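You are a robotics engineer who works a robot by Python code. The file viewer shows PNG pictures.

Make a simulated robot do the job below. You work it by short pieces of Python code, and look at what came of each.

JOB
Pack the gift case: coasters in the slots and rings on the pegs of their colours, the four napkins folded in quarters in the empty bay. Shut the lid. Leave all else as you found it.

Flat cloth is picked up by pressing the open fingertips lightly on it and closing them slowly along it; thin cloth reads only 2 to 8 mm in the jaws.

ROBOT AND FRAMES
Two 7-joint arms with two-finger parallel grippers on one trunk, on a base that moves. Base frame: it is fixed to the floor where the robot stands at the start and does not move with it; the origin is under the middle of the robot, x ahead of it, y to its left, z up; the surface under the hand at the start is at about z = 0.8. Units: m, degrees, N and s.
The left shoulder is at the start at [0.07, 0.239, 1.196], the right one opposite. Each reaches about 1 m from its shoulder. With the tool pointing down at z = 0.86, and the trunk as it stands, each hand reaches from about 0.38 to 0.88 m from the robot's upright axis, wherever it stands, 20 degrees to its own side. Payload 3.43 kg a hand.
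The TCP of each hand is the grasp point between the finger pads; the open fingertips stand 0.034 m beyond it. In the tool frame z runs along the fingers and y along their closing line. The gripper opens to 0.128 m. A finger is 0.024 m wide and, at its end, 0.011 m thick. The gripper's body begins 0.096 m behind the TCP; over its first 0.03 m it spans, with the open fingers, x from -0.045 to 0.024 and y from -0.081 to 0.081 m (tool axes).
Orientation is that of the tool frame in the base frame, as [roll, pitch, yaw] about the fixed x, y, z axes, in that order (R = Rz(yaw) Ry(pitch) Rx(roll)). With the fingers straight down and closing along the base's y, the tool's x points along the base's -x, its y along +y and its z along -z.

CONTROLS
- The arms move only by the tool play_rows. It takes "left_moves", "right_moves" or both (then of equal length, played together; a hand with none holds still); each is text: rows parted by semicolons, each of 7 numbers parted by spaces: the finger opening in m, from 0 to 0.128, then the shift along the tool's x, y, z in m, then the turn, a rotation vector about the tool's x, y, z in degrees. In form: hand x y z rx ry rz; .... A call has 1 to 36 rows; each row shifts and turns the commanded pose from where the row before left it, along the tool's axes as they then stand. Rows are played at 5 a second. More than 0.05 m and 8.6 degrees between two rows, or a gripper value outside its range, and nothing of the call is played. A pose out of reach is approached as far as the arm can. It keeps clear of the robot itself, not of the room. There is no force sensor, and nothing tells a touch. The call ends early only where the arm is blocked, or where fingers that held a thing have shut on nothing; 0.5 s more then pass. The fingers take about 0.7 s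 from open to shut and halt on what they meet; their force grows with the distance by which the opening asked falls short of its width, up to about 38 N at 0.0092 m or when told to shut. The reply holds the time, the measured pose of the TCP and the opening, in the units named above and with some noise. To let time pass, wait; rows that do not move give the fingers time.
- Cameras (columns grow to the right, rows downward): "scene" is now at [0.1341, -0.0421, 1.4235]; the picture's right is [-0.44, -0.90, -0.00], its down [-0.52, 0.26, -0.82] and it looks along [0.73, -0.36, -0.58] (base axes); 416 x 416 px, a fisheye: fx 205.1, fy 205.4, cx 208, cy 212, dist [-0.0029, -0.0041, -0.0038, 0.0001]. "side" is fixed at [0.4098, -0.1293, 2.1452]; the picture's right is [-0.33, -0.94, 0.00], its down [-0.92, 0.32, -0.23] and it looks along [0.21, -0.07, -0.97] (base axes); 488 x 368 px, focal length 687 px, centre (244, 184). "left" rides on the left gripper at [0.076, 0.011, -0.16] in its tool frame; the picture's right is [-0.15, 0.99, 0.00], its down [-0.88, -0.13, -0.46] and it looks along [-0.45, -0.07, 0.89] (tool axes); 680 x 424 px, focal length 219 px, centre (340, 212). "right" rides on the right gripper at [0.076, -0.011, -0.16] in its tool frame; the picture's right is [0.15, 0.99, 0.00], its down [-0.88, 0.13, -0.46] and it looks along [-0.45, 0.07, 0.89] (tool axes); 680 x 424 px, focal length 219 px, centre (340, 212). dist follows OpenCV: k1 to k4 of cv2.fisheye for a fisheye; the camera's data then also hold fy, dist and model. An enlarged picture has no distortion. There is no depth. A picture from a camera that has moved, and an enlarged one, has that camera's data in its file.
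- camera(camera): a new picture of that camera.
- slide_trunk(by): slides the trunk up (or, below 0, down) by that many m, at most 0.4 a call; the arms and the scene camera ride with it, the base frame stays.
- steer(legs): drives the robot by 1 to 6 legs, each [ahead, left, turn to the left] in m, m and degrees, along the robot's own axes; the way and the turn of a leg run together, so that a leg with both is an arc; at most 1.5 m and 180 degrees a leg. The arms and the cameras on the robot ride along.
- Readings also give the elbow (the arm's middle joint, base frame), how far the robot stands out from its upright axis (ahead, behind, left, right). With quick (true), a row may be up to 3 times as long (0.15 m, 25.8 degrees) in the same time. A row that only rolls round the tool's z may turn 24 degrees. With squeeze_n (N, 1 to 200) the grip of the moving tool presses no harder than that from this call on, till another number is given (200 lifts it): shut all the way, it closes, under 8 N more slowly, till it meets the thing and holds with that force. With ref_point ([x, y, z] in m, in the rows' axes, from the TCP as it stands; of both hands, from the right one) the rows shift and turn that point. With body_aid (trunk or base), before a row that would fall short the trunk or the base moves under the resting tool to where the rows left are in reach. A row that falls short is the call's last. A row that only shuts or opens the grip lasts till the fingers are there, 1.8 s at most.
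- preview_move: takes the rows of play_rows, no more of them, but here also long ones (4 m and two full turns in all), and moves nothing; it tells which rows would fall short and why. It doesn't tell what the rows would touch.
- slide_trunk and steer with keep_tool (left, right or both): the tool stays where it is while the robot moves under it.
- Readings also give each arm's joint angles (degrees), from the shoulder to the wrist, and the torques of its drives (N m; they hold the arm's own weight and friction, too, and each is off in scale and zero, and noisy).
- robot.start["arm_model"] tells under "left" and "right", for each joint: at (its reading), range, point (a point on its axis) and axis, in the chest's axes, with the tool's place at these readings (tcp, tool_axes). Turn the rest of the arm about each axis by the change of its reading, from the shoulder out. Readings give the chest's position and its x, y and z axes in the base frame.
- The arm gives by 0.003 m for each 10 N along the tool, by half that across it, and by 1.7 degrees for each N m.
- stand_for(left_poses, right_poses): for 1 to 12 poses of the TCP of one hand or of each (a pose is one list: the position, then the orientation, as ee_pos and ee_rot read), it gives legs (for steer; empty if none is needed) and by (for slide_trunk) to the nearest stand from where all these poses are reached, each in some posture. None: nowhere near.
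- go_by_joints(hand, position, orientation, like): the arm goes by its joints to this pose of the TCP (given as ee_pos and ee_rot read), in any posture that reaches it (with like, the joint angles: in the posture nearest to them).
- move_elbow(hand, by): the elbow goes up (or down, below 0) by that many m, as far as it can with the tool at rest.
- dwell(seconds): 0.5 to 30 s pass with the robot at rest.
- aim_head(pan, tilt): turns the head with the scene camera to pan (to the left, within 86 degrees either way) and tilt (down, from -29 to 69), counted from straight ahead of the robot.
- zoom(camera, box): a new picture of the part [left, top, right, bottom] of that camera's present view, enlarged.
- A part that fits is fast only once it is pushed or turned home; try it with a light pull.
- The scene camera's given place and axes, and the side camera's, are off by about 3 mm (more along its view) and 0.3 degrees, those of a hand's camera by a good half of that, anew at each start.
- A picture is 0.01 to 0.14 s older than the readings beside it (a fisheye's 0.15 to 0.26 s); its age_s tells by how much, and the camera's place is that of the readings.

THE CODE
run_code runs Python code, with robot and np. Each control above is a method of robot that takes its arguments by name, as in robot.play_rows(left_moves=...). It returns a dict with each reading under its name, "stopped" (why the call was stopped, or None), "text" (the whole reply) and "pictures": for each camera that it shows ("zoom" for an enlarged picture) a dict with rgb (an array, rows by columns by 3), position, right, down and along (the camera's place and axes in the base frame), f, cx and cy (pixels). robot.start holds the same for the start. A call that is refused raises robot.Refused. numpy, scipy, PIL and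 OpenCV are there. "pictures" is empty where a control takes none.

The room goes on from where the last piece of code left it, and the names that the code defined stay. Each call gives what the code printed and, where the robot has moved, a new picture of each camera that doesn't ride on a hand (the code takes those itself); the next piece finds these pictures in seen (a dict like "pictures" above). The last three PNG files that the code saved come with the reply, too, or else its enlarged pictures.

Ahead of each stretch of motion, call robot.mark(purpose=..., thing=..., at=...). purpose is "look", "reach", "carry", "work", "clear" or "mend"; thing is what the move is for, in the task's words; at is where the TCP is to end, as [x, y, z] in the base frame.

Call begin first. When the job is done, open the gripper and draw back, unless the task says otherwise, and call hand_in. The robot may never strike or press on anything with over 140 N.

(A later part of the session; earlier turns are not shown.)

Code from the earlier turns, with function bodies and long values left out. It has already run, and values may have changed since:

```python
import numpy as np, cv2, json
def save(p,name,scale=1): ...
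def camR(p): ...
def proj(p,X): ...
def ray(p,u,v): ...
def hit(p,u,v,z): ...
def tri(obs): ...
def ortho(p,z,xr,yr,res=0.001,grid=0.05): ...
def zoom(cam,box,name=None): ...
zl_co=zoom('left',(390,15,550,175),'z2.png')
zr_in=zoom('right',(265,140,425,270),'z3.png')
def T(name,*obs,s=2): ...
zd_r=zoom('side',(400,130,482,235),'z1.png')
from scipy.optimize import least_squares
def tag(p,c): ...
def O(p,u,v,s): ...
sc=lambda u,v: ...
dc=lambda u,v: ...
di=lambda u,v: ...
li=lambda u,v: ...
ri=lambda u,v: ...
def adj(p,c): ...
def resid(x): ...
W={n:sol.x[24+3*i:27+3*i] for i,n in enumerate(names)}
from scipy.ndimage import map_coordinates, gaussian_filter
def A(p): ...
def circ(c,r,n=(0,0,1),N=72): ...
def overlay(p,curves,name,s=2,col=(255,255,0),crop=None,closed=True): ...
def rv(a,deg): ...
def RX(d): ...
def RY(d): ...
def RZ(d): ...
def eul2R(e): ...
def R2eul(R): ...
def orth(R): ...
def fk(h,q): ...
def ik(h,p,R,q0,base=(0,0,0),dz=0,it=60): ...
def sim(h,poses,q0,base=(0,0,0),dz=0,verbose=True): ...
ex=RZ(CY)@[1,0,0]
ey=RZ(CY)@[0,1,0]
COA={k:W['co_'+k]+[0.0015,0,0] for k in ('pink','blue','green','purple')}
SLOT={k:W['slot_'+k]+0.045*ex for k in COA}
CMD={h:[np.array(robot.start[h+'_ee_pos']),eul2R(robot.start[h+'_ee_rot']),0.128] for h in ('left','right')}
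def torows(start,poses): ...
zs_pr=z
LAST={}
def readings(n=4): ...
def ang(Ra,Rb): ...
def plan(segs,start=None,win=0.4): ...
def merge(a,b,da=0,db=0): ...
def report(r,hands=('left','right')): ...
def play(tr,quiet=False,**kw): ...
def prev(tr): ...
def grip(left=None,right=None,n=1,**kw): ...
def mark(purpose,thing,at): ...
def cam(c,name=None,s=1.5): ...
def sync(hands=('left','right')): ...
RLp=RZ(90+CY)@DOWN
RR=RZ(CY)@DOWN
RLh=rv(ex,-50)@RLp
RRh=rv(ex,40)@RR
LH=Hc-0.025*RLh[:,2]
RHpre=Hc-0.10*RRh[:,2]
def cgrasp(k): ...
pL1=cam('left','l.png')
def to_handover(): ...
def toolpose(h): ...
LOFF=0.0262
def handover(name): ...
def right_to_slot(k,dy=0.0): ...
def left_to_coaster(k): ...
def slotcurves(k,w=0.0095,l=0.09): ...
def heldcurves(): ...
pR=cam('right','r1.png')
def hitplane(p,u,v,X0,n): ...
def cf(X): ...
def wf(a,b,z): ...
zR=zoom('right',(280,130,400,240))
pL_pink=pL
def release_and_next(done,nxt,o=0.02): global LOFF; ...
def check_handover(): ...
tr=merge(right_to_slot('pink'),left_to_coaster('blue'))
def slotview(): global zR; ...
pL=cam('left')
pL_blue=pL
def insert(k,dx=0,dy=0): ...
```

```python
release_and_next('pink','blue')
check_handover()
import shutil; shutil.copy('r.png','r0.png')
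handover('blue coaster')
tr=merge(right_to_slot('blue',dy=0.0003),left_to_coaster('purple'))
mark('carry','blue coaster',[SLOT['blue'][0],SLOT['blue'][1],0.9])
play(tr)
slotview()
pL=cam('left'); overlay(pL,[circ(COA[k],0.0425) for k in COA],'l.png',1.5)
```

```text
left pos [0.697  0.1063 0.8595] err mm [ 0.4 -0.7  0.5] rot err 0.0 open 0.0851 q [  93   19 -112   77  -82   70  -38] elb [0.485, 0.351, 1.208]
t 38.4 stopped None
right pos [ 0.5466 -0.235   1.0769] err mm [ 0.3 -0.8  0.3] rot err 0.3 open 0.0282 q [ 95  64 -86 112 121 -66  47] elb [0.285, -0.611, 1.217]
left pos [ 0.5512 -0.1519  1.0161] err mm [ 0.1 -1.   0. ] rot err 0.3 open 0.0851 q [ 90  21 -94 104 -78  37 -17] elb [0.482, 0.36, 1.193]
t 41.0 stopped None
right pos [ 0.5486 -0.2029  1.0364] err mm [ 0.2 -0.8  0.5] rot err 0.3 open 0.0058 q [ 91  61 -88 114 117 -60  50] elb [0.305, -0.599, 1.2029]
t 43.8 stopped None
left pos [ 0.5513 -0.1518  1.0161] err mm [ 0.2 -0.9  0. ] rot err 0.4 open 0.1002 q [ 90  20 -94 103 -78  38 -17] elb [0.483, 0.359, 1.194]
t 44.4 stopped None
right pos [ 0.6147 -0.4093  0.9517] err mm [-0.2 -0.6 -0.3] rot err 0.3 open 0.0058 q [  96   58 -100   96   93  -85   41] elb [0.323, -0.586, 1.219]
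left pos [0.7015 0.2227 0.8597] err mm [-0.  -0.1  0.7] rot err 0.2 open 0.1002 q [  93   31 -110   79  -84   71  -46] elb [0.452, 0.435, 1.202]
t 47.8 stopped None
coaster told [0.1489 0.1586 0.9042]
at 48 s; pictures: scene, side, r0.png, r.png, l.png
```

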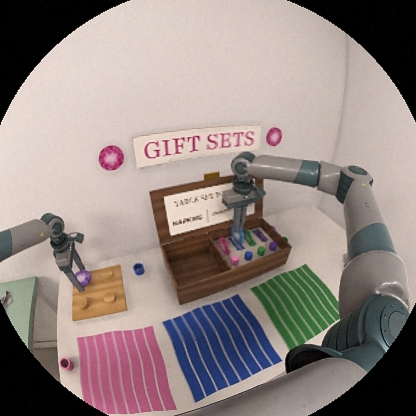

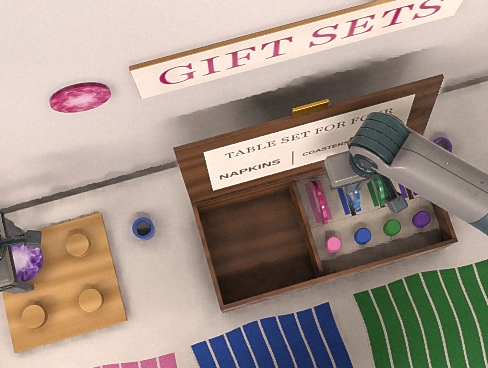

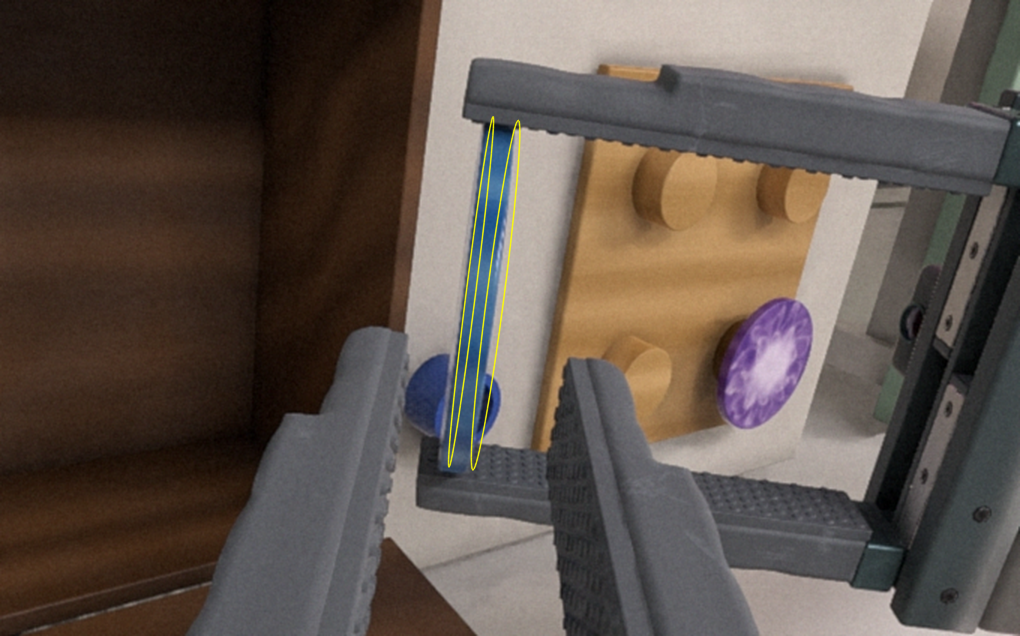

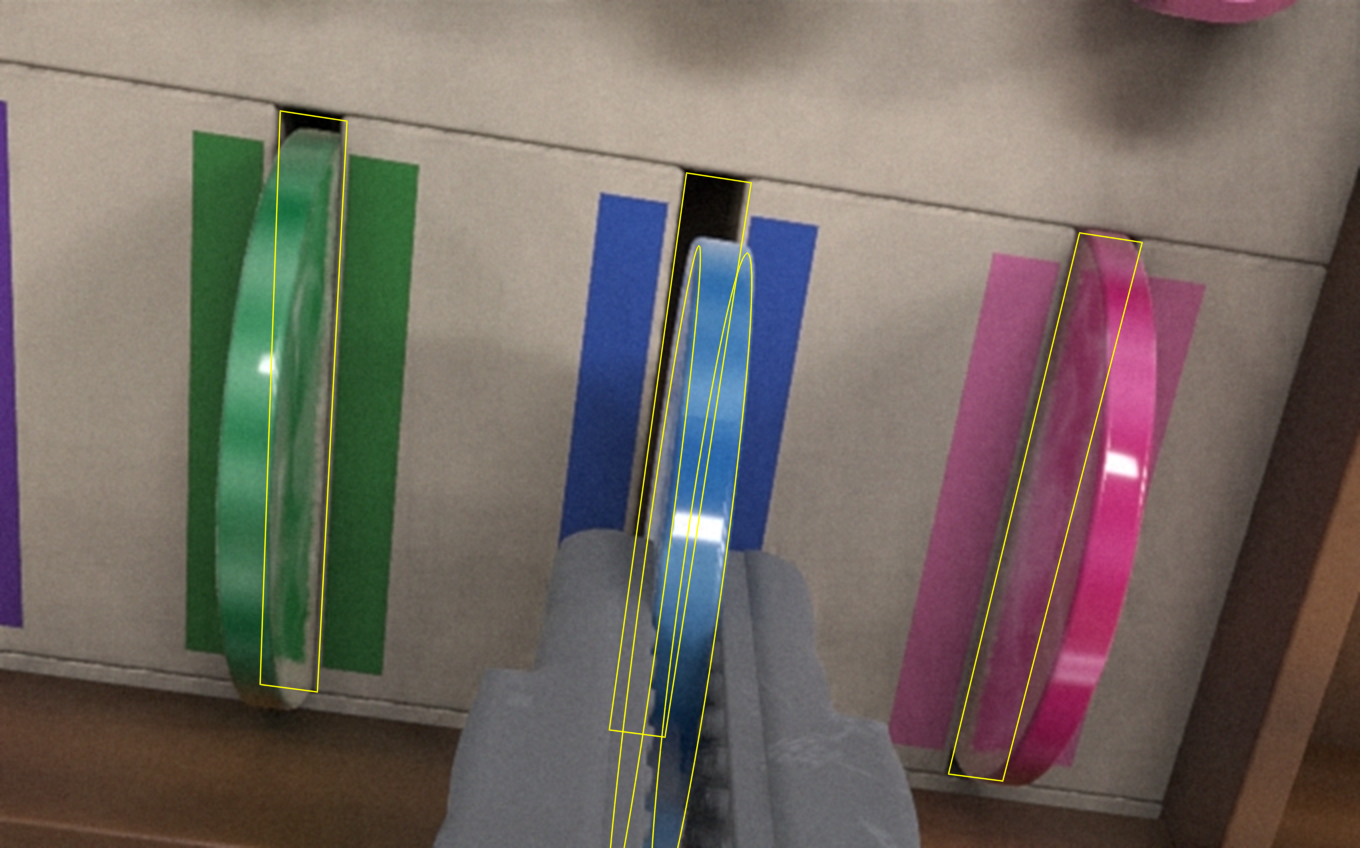

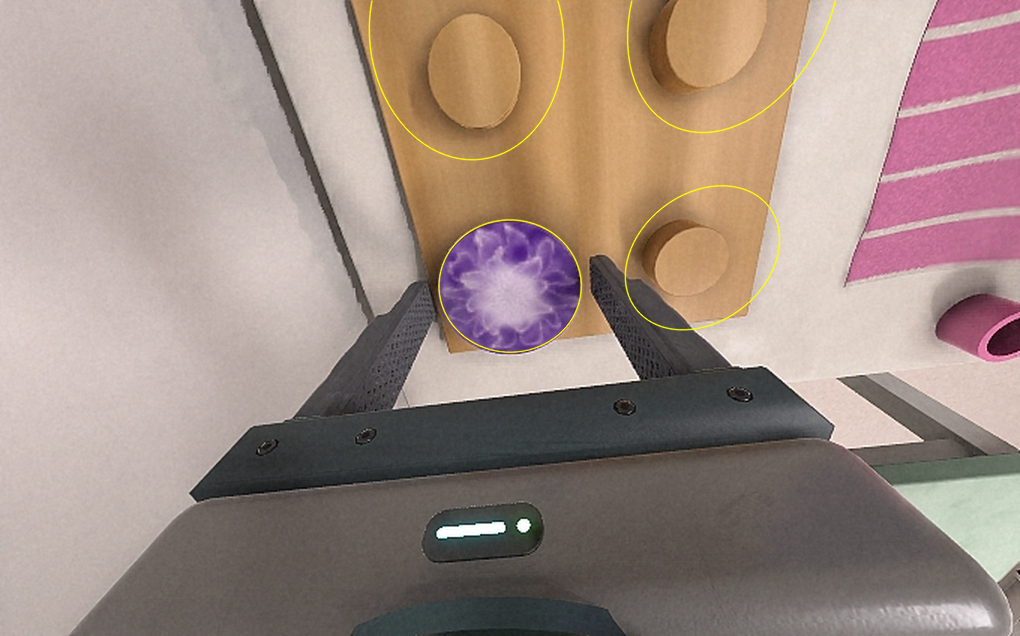

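```python
pL_purple=pL
zP1=zoom('right',(210,35,440,140)); pR_b=cam('right')
insert('blue',dy=-0.0003)
```

```text
right pos [ 0.6142 -0.4093  0.9019] err mm [-0.7 -0.3  2.7] rot err 0.1 open 0.0058 q [  92   58 -102   95   90  -80   41] elb [0.327, -0.584, 1.201]
t 49.6 stopped None
[17.87, -0.51, 8.74, -1.17, -0.04, 0.21, -0.04]
at 50 s; pictures: scene, side, r.png
```

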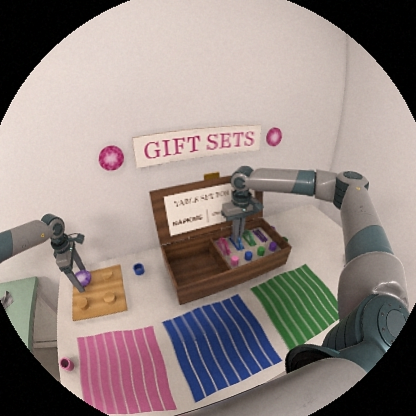

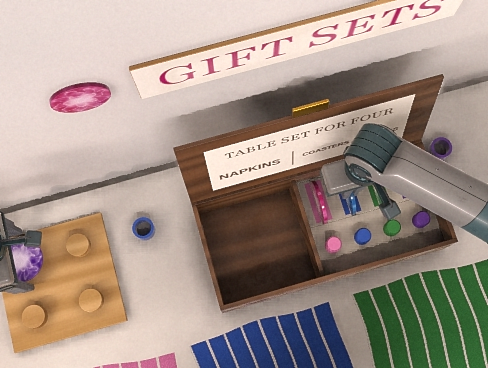

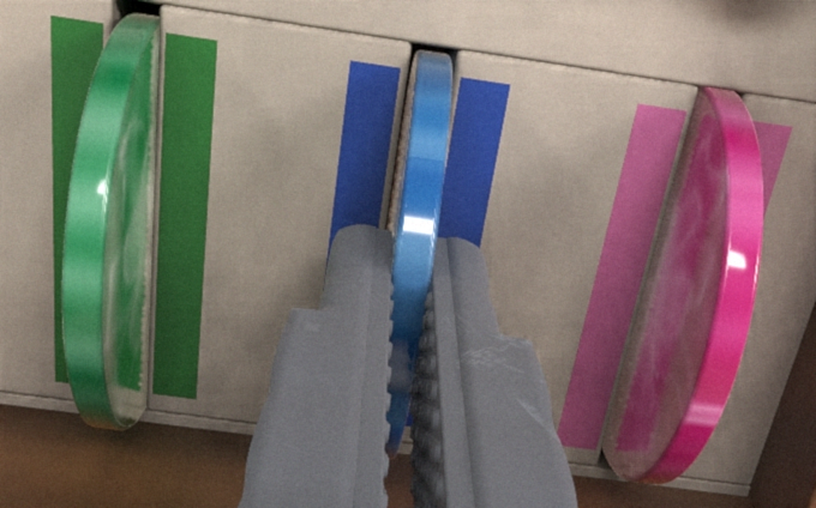

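```python
def edgefit(views,model,x0,search=4,iters=4,verbose=True):
    """views: pictures; model(x)->list of (N,3) closed curves; fits x to the strongest colour edges"""
    x=np.array(x0,float)
    for it in range(iters):
        obs=[]
        for p in views:
            im=[gaussian_filter(p['rgb'][...,c].astype(float),0.8) for c in range(3)]
            for ci,C in enumerate(model(x)):
                uv=proj(p,C); tg=np.roll(uv,-1,0)-np.roll(uv,1,0); nr=np.stack([tg[:,1],-tg[:,0]],1); nr/=np.linalg.norm(nr,axis=1)[:,None]
                s=np.arange(-search,search+0.01,0.25)*(1 if it<2 else 0.5)
                for i in range(len(uv)):
                    if not np.isfinite(uv[i]).all() or not(6<uv[i,0]<p['rgb'].shape[1]-6 and 6<uv[i,1]<p['rgb'].shape[0]-6): continue
                    pp=uv[i]+s[:,None]*nr[i]-0.5
                    v=np.stack([map_coordinates(c,[pp[:,1],pp[:,0]],order=1) for c in im],1)
                    g=np.linalg.norm(np.gradient(v,s,axis=0),axis=1); j=np.argmax(g)
                    if 0<j<len(s)-1 and g[j]>4: obs.append((p,ci,i,uv[i]+s[j]*nr[i],nr[i]))
        def f(x):
            M=model(x); cache={}; out=[]
            for p,ci,i,q,n in obs:
                key=(id(p),ci)
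                if key not in cache: cache[key]=proj(p,M[ci])
                out.append((cache[key][i]-q)@n)
            return np.array(out)
        so=least_squares(f,x,loss='cauchy',f_scale=0.4,x_scale=0.001); x=so.x
    if verbose: print(np.round(x,4),'n',len(obs),'med',np.round(np.median(np.abs(so.fun)),2))
    return x
RING={}
ringm=lambda x:[circ(x[:3],x[3]),circ(x[:3],x[4])]
x=edgefit([pL1,pL_blue,A(zl_co)],ringm,[0.6852,-0.0176,0.829,0.0215,0.0165]); RING['blue']=x[:3]
X,res=tri([(pL_pink,843/1.5,354/1.5),(pL_blue,943/1.5,454/1.5),(A(zs_pr),615/2,253/2)]); print(X,res)
x=edgefit([pL_pink,pL_blue,A(zs_pr)],ringm,[*X,0.0215,0.0165],search=2); RING['pink']=x[:3]
X,res=tri([(pR,314/1.5,157/1.5),(A(zd_r),777/2,408/2)]); print(X,res)
x=edgefit([pR,pR_b,A(zd_r)],ringm,[*X,0.0215,0.0165],search=2); RING['green']=x[:3]
X,res=tri([(pR,332/1.5,266/1.5),(A(zd_r),652/2,121/2)]); print(X,res)
x=edgefit([pR,pR_b,A(zd_r),A(zr_in)],ringm,[*X,0.0215,0.0165],search=2); RING['purple']=x[:3]
cs=[]
for k in RING: cs+=[circ(RING[k],0.0215),circ(RING[k],0.0165),circ([*RING[k][:2],0.8],0.0215)]
overlay(pL_blue,cs,'l.png',2); overlay(pR,cs+[circ(W['peg_'+k],0.0125) for k in RING],'r.png',3,crop=(150,20,520,260)); overlay(A(zd_r),cs,'z1.png',2)
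```

```text
[ 0.6863 -0.0154  0.8259  0.0211  0.0159] n 379 med 0.36
[0.37329273 0.32734114 0.82523646] [0.001  0.0003 0.001 ]
[0.3741 0.3281 0.8258 0.0209 0.0157] n 390 med 0.25
[ 0.55341807 -0.62403731  0.83794249] [0.0014 0.0014]
[ 0.5545 -0.6247  0.8373  0.0208  0.0158] n 267 med 0.26
[ 0.64546663 -0.63235648  0.81955502] [0.0015 0.0015]
[ 0.643  -0.6279  0.8298  0.021   0.0156] n 401 med 0.28
at 50 s; pictures: l.png, r.png, z1.png
```

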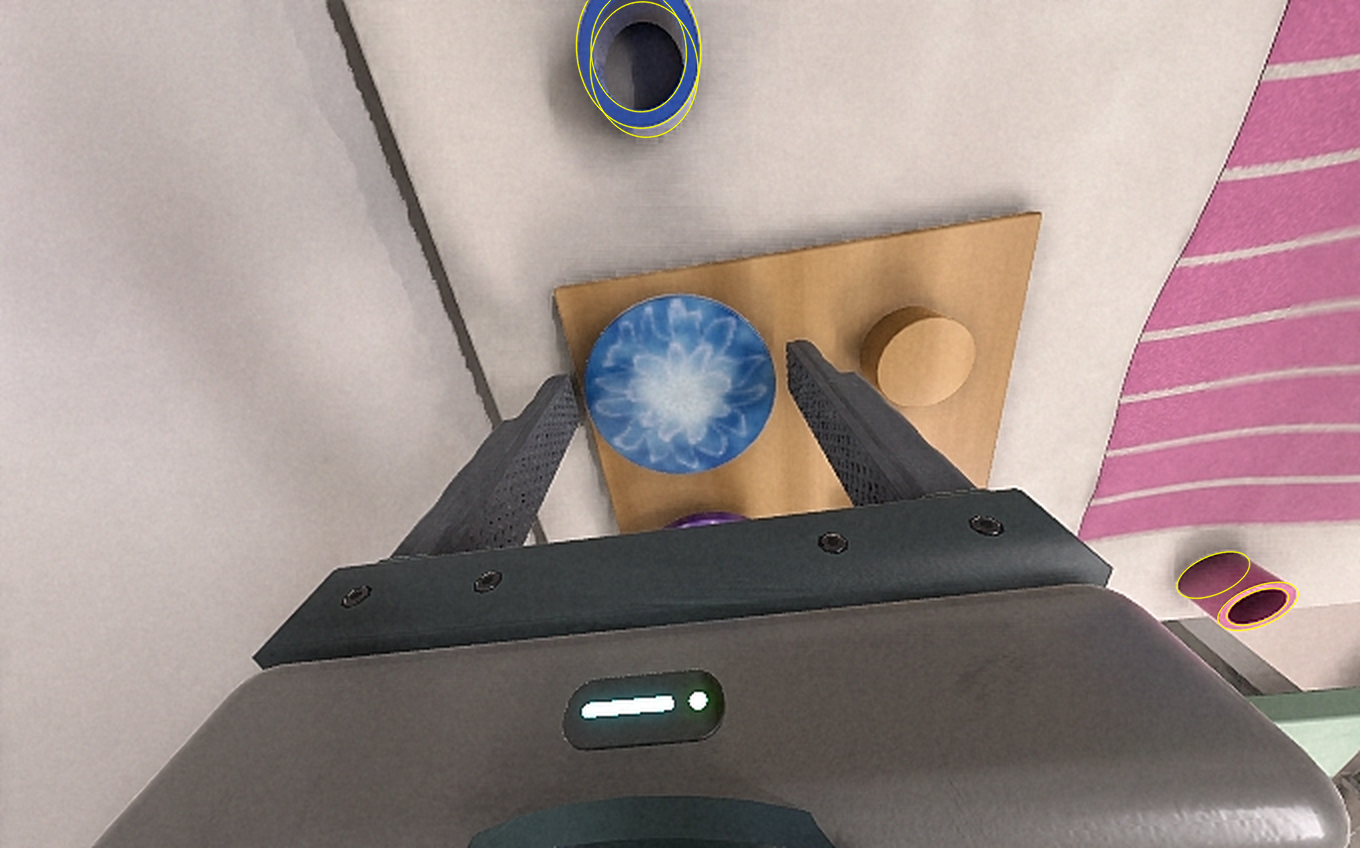

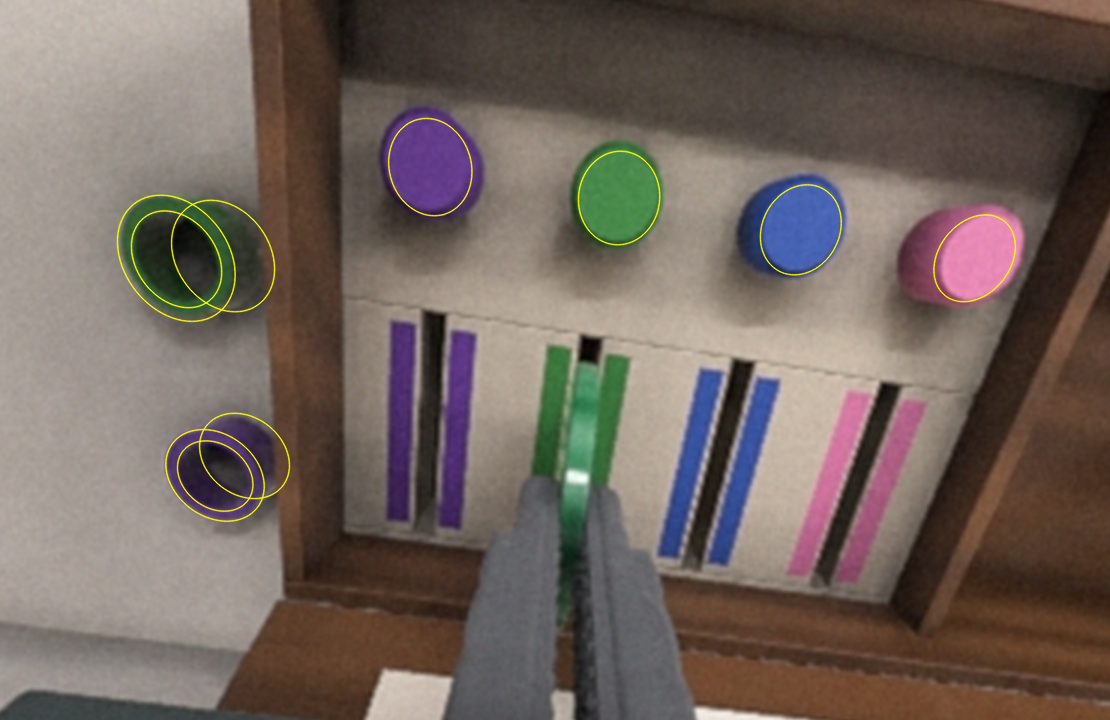

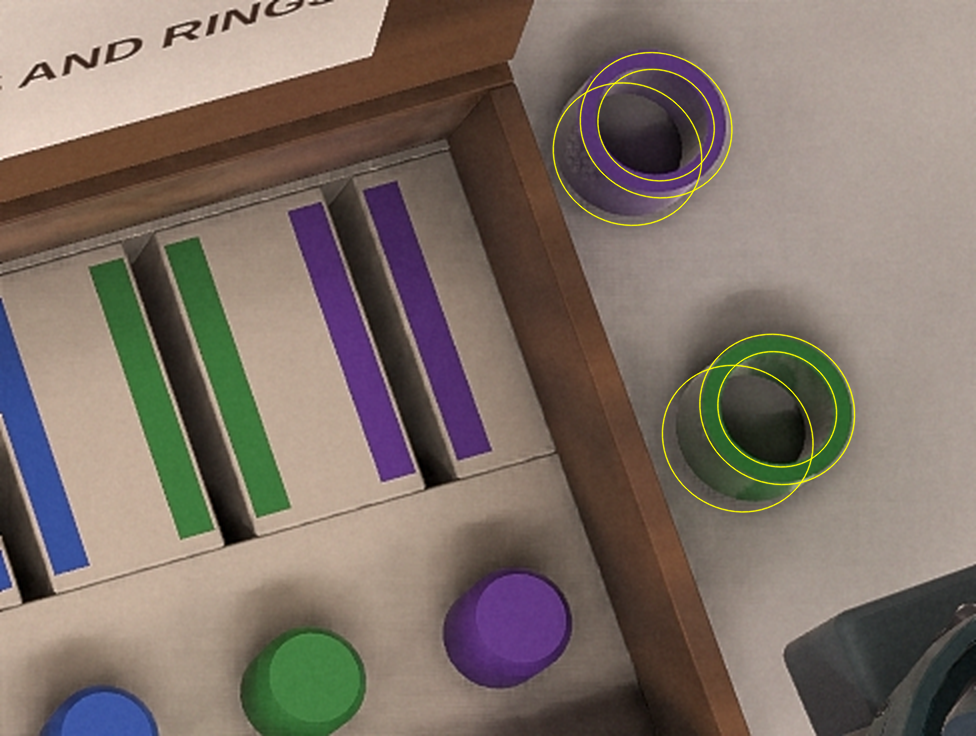

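```python
ringz=lambda x:[circ([x[0],x[1],0.826],0.021),circ([x[0],x[1],0.826],0.0158)]
for k in ('green','purple'):
    X=hit(pR,*proj(pR,RING[k]),0.826); x=edgefit([pR,pR_b],ringz,X[:2],search=2); RING[k]=np.array([*x,0.826])
    print(k,hit(A(zd_r),*{'green':(777/2,408/2),'purple':(652/2,121/2)}[k],0.826))
release_and_next('blue','purple')
check_handover(); shutil.copy('r.png','r0.png')
handover('purple coaster')
gp=np.array([*RING['pink'][:2],0.843]); p=CMD['left'][0]
tl=plan([dict(left=(p-0.03*RLh[:,2],),v=0.15),dict(left=(gp+[0,0,0.06],RLp,0.062))])
tr=merge(right_to_slot('purple',dy=0.0002),tl); prev(tr)
mark('carry','purple coaster',[SLOT['purple'][0],SLOT['purple'][1],0.9])
play(tr)
slotview()
pL=cam('left'); overlay(pL,ringz(RING['pink']),'l.png',1.5)
```

```text
[ 0.5542 -0.6307] n 238 med 0.24
green [ 0.55610762 -0.62903274  0.826     ]
[ 0.6442 -0.6307] n 233 med 0.25
purple [ 0.64518892 -0.62867288  0.826     ]
left pos [0.7011 0.2224 0.8599] err mm [-0.4 -0.4  0.9] rot err 0.1 open 0.0848 q [  93   31 -110   79  -84   71  -46] elb [0.453, 0.435, 1.202]
t 51.5 stopped None
right pos [ 0.546  -0.2348  1.0775] err mm [-0.3 -0.6  0.9] rot err 0.3 open 0.0298 q [ 96  64 -87 112 121 -66  47] elb [0.285, -0.611, 1.221]
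left pos [ 0.5509 -0.1516  1.0159] err mm [-0.2 -0.7 -0.2] rot err 0.3 open 0.0848 q [ 90  21 -94 104 -79  38 -17] elb [0.482, 0.36, 1.191]
t 54.6 stopped None
right pos [ 0.5479 -0.2033  1.0363] err mm [-0.2 -1.2  0.9] rot err 0.4 open 0.0058 q [ 92  62 -89 114 117 -60  50] elb [0.303, -0.6, 1.204]
t 57.2 stopped None
left pos [ 0.5514 -0.1519  1.0162] err mm [ 0.3 -1.   0.1] rot err 0.1 open 0.0998 q [ 90  21 -93 103 -78  38 -17] elb [0.482, 0.36, 1.191]
t 57.8 stopped None
14 rows; every row is in reach
right pos [ 0.6079 -0.5264  0.9514] err mm [-0.2 -0.8 -0.6] rot err 0.2 open 0.0058 q [ 95  65 -98  86  93 -86  24] elb [0.279, -0.615, 1.21]
left pos [0.3734 0.3267 0.9029] err mm [-0.7 -1.4 -0.1] rot err 0.2 open 0.0624 q [ 103   70 -118  143 -100   77  -20] elb [0.244, 0.631, 1.22]
t 61.1 stopped None
coaster told [0.149  0.0414 0.9039]
at 61 s; pictures: scene, side, r0.png, r.png, l.png
```

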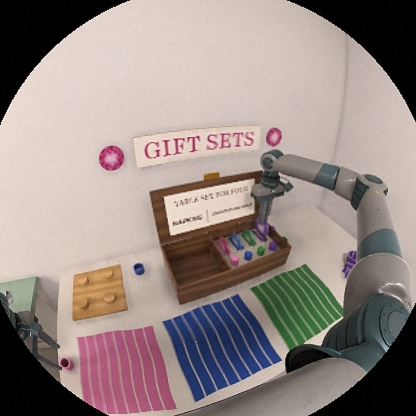

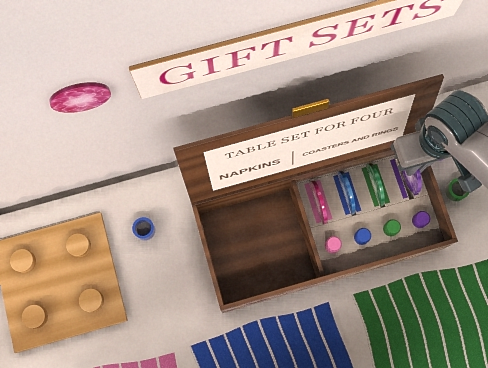

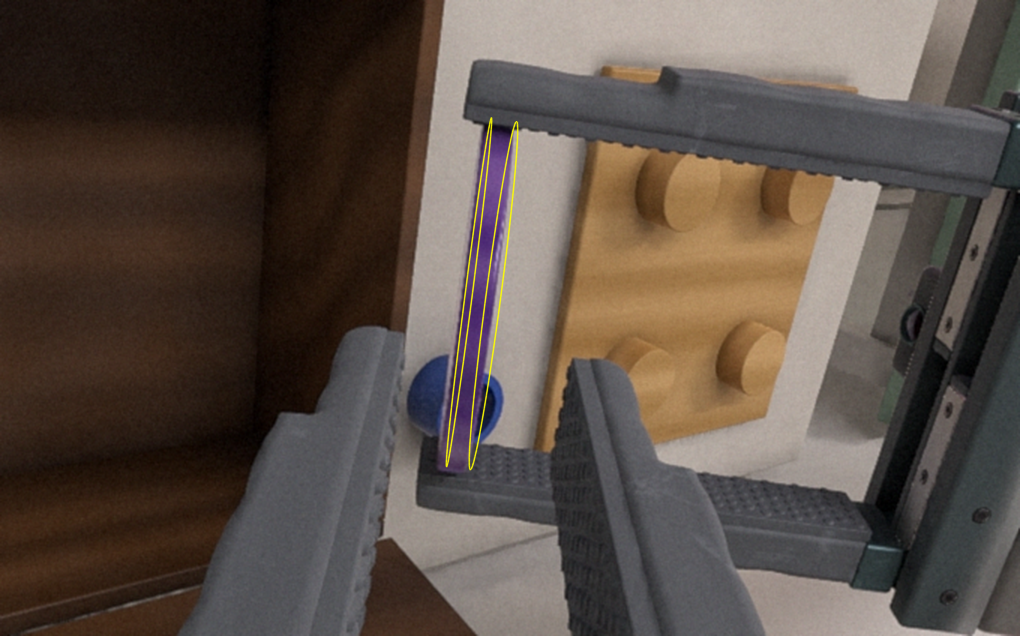

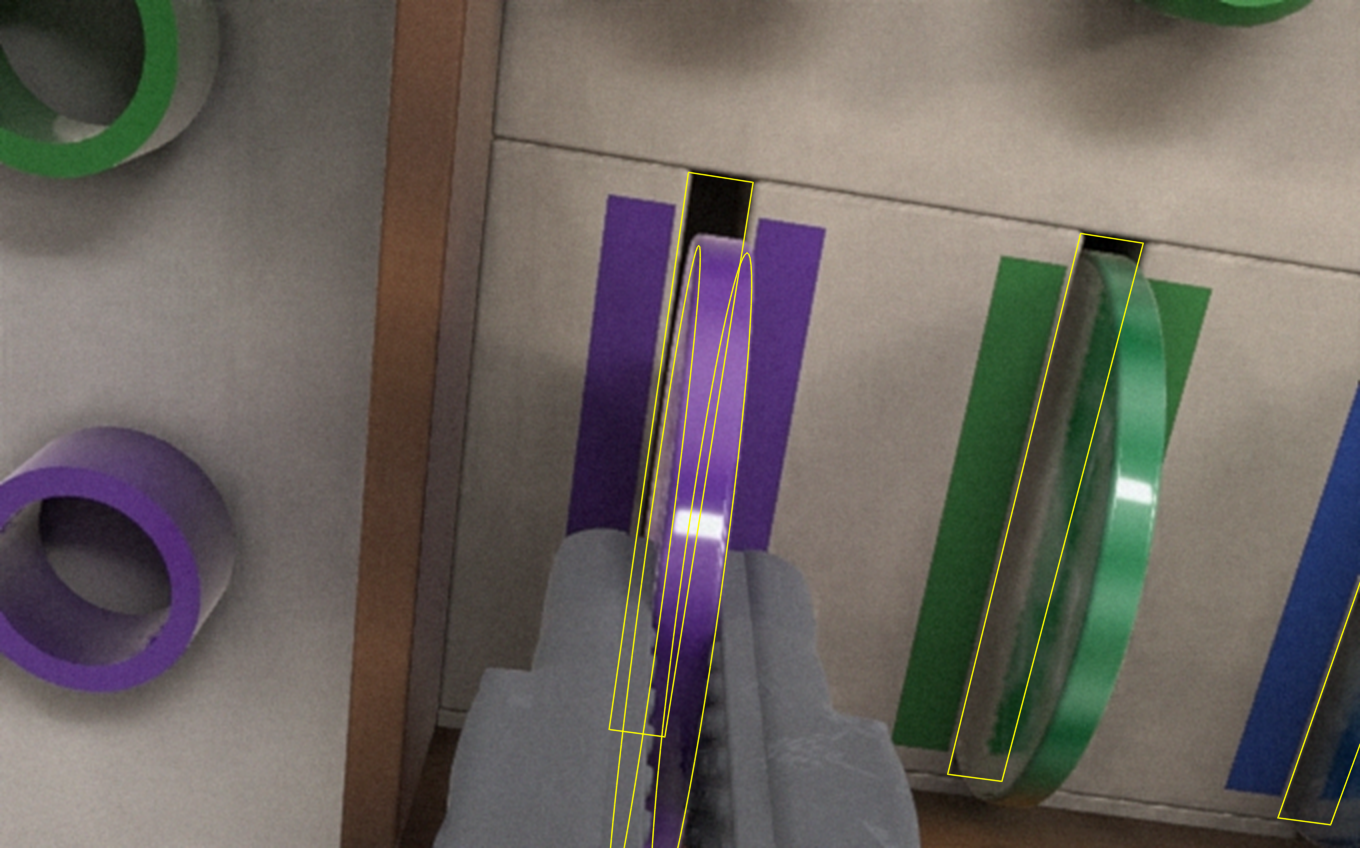

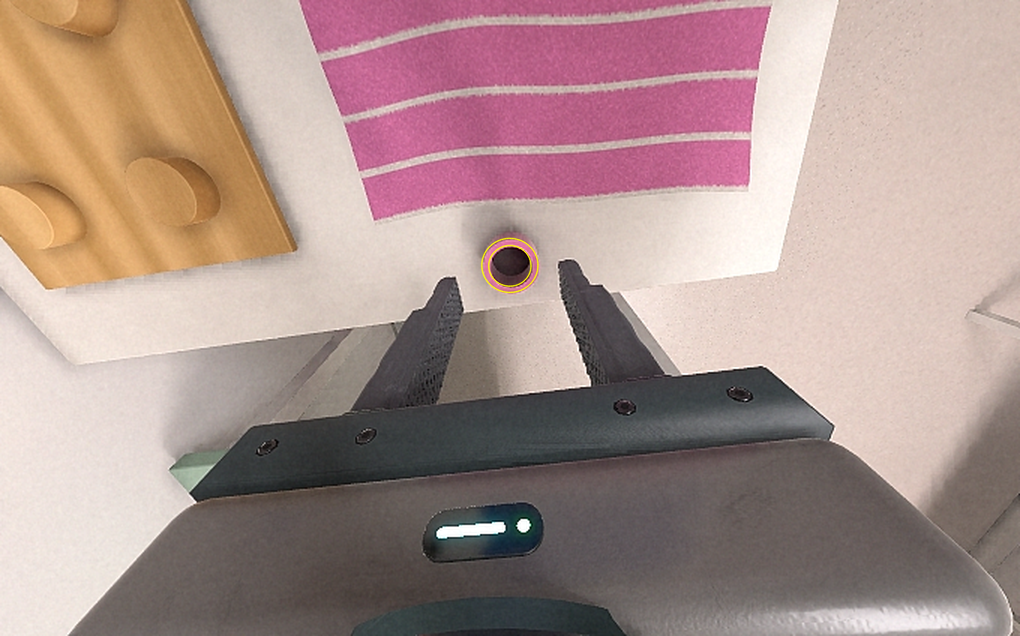

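```python
pR_p=cam('right'); zRr=zoom('right',(215,60,340,210))
for k in ('green','purple'):
    x=edgefit([zRr],ringz,RING[k][:2],search=6); RING[k]=np.array([*x,0.826])+0.0011*ey
PEG={}
pegz=lambda x:[circ([x[0],x[1],0.8795],x[2])]
for k in ('purple','green','blue','pink'):
    x=edgefit([zP1],pegz,[*W['peg_'+k][:2],0.0127],search=3); PEG[k]=np.array([x[0],x[1],0.8795]); print(k,np.round(cf(PEG[k]),4),np.round(cf(W['peg_'+k]),4))
p=CMD['right'][0]+0.0008*ex
mark('carry','purple coaster',[p[0],p[1],0.9005])
play(plan([dict(right=([p[0],p[1],0.947],RR),T=0.2),dict(right=([p[0],p[1],0.9005],RR),v=0.06)])); print(LAST['right_joint torques'])
zR=zoom('right',(280,130,400,240)); save(zR,'r.png',1.2)
overlay(zP1,[circ(PEG[k],0.0127) for k in PEG],'z1.png',2)
```

```text
[ 0.5545 -0.63  ] n 143 med 0.38
[ 0.6445 -0.6301] n 143 med 0.36
[ 0.5184 -0.5208  0.0129] n 20 med 0.42
purple [0.0594 0.0416 0.8795] [0.06   0.0419 0.8802]
[ 0.5213 -0.4642  0.0121] n 66 med 0.21
green [0.0589 0.0983 0.8795] [0.0598 0.0997 0.8795]
[ 0.5259 -0.4049  0.0133] n 45 med 0.37
blue [0.0601 0.1577 0.8795] [0.0601 0.1575 0.8793]
[ 0.5283 -0.3468  0.0121] n 72 med 0.13
pink [0.0591 0.2158 0.8795] [0.0599 0.2151 0.8787]
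right pos [ 0.6085 -0.5261  0.9017] err mm [-0.4 -0.4  1.2] rot err 0.2 open 0.0058 q [  91   65 -100   85   91  -80   24] elb [0.283, -0.6129, 1.195]
t 62.8 stopped None
[18.28, -1.06, 9.39, -1.17, -0.01, 0.19, -0.01]
at 63 s; pictures: scene, side, r.png, z1.png
```

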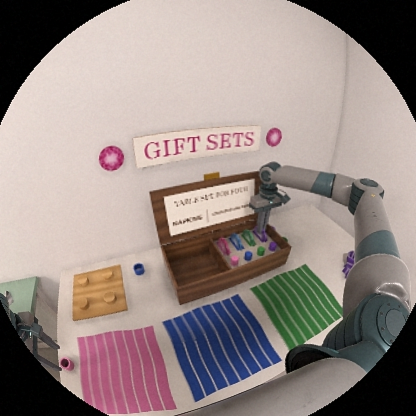

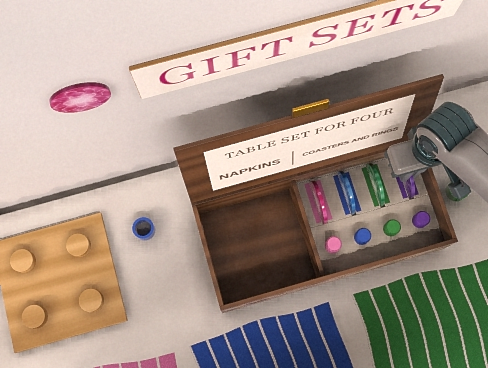

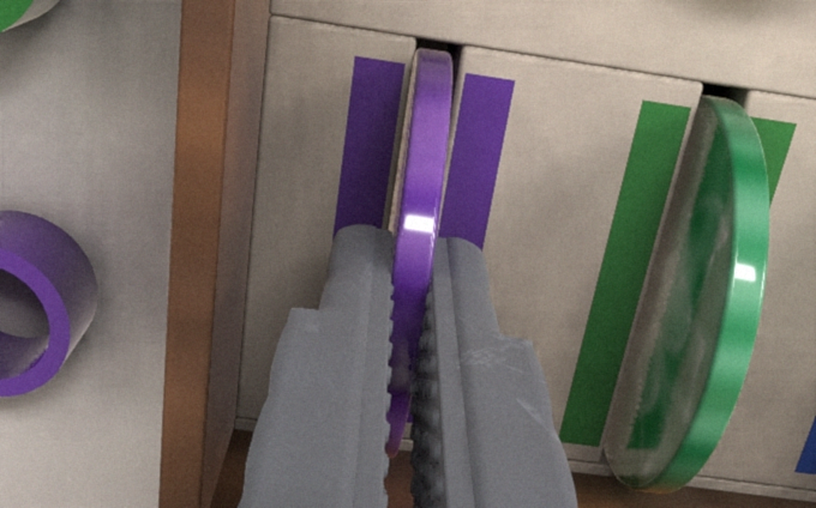

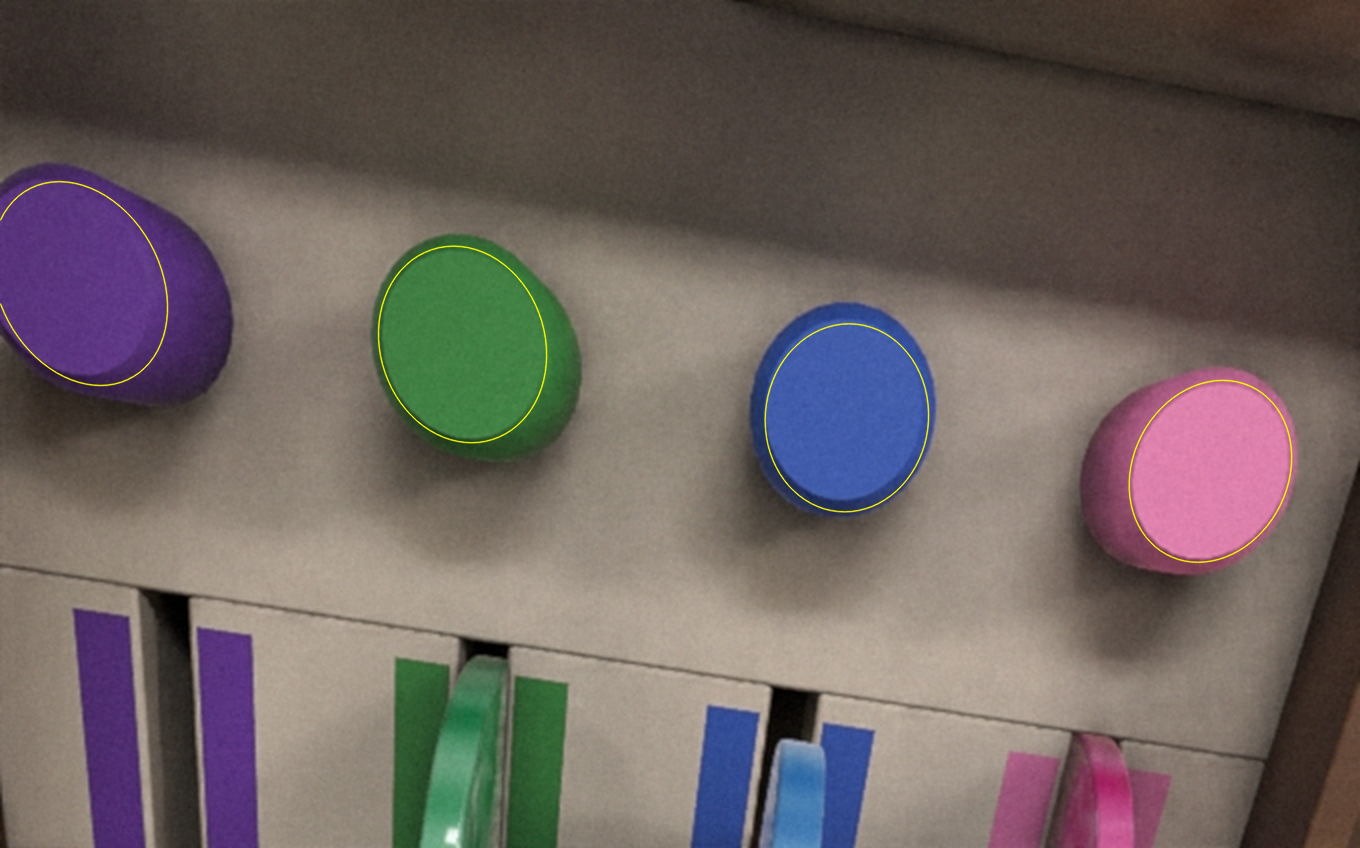

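```python
for k,b in dict(purple=0.0414,green=0.0998,blue=0.1583,pink=0.2168).items(): PEG[k]=wf(0.0595,b,0.8795)
CMD['right'][0]=CMD['right'][0]+[-0.0003,-0.0007,0.0003]; CMD['left'][0]=CMD['left'][0]+[-0.0002,-0.0007,0.0002]
mark('clear','purple coaster',CMD['right'][0]+[0,0,0.06])
grip(right=0.018,quiet=True)
gg=np.array([*RING['green'][:2],0.843]); p=CMD['right'][0]
a=plan([dict(right=(p+[0,0,0.06],RR,0.018),v=0.16),dict(right=(gg+[0,0.005,0.115],RZ(65)@RR,0.06)),dict(right=(gg+[0,0,0.05],RLp,0.06),v=0.15),dict(right=(gg,RLp,0.06),v=0.09)])
b=plan([dict(left=(gp,RLp,0.062),v=0.09)])
tr=merge(a,b,db=len(a['right'])-len(b['left'])); prev(tr)
mark('reach','green ring',gg)
play(tr)
zR=zoom('right',(280,130,400,240)); overlay(zR,ringz(RING['green']),'r.png',1.5)
zL=zoom('left',(280,130,400,240)); overlay(zL,ringz(RING['pink']),'l.png',1.5)
```

```text
18 rows; every row is in reach
right pos [ 0.5546 -0.6283  0.8427] err mm [-0.   0.6 -0.3] rot err 0.3 open 0.0602 q [  86   72 -102   80   92  -73  -79] elb [0.228, -0.639, 1.177]
left pos [0.3736 0.3275 0.8432] err mm [-0.5 -0.6  0.2] rot err 0.2 open 0.0624 q [  94   68 -120  140 -110   72  -18] elb [0.257, 0.626, 1.194]
t 67.6 stopped None
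at 68 s; pictures: scene, side, r.png, l.png
```

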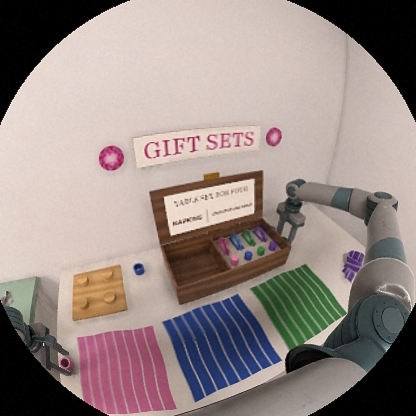

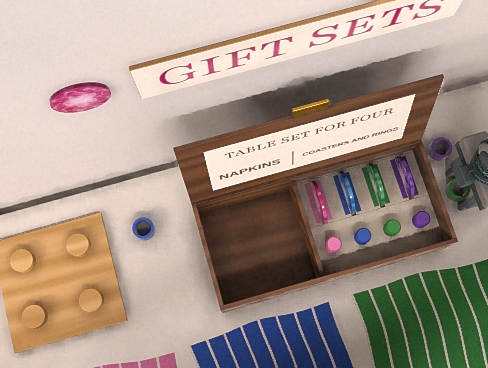

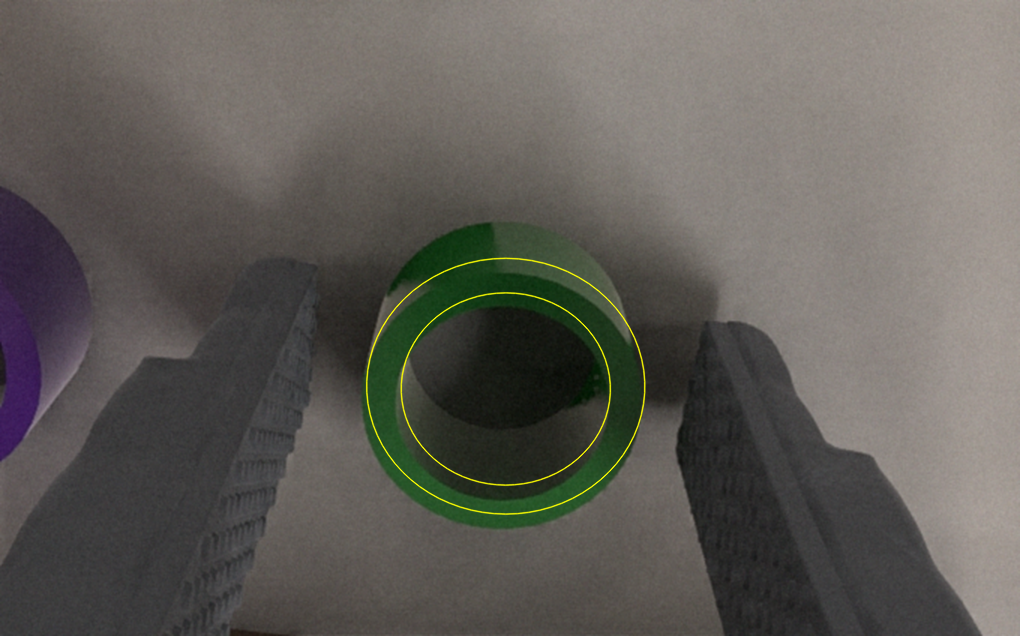

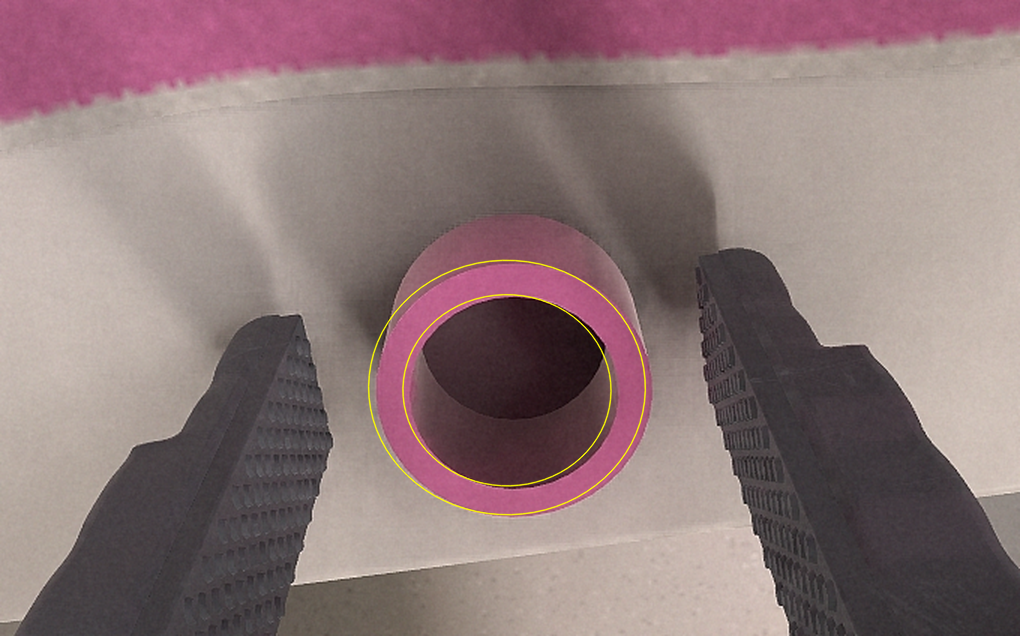

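```python
grip(left=0.03,right=0.03,squeeze_n=20)
def ring_to_peg(h,k,off=(0,0)):
    p=CMD[h][0]; t=PEG[k]+off[0]*ex+off[1]*ey
    return plan([{h:([p[0],p[1],0.965],),'v':0.2},{h:([t[0],t[1],0.962],RLp)},{h:([t[0],t[1],0.932],RLp),'v':0.08}])
a=ring_to_peg('right','green',(0,-0.0015)); p=CMD['left'][0]
b=plan([dict(left=(p+[0,0,0.05],),v=0.15),dict(left=([0.53,-0.06,0.975],RLp))])
tr=merge(a,b); prev(tr)
mark('carry','green ring',[*PEG['green'][:2],0.896])
play(tr)
def ringview(h,k):
    z=zoom(h,(260,100,420,250)); p_,R_=toolpose(h)
    save(z,'r0.png',2); return z,p_,R_
zR,p_,R_=ringview('right','green')
c=p_+R_@[0,0,0.0165]
overlay(zR,[circ(c,0.021),circ(c,0.0158),circ(c+R_@[0,0,0.026],0.0158)]+[circ(PEG[k],0.012) for k in PEG],'r.png',2)
```

```text
left pos [0.3737 0.3278 0.843 ] err mm [-0.4 -0.3  0. ] rot err 0.1 open 0.0406 q [  95   68 -121  140 -110   72  -18] elb [0.259, 0.625, 1.196]
right pos [ 0.5542 -0.6287  0.8431] err mm [-0.4  0.2  0.1] rot err 0.5 open 0.04 q [  86   72 -102   80   92  -74  -79] elb [0.228, -0.638, 1.177]
t 69.0 stopped None
13 rows; every row is in reach
right pos [ 0.5218 -0.4642  0.9323] err mm [-0.   0.   0.3] rot err 0.5 open 0.04 q [  95   72 -100  109   90  -84  -50] elb [0.231, -0.638, 1.204]
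left pos [ 0.5301 -0.0604  0.9746] err mm [ 0.1 -0.4 -0.4] rot err 0.2 open 0.0406 q [ 102    8 -102  100  -80   78   -4] elb [0.491, 0.272, 1.277]
t 72.1 stopped None
at 72 s; pictures: scene, side, r0.png, r.png
```

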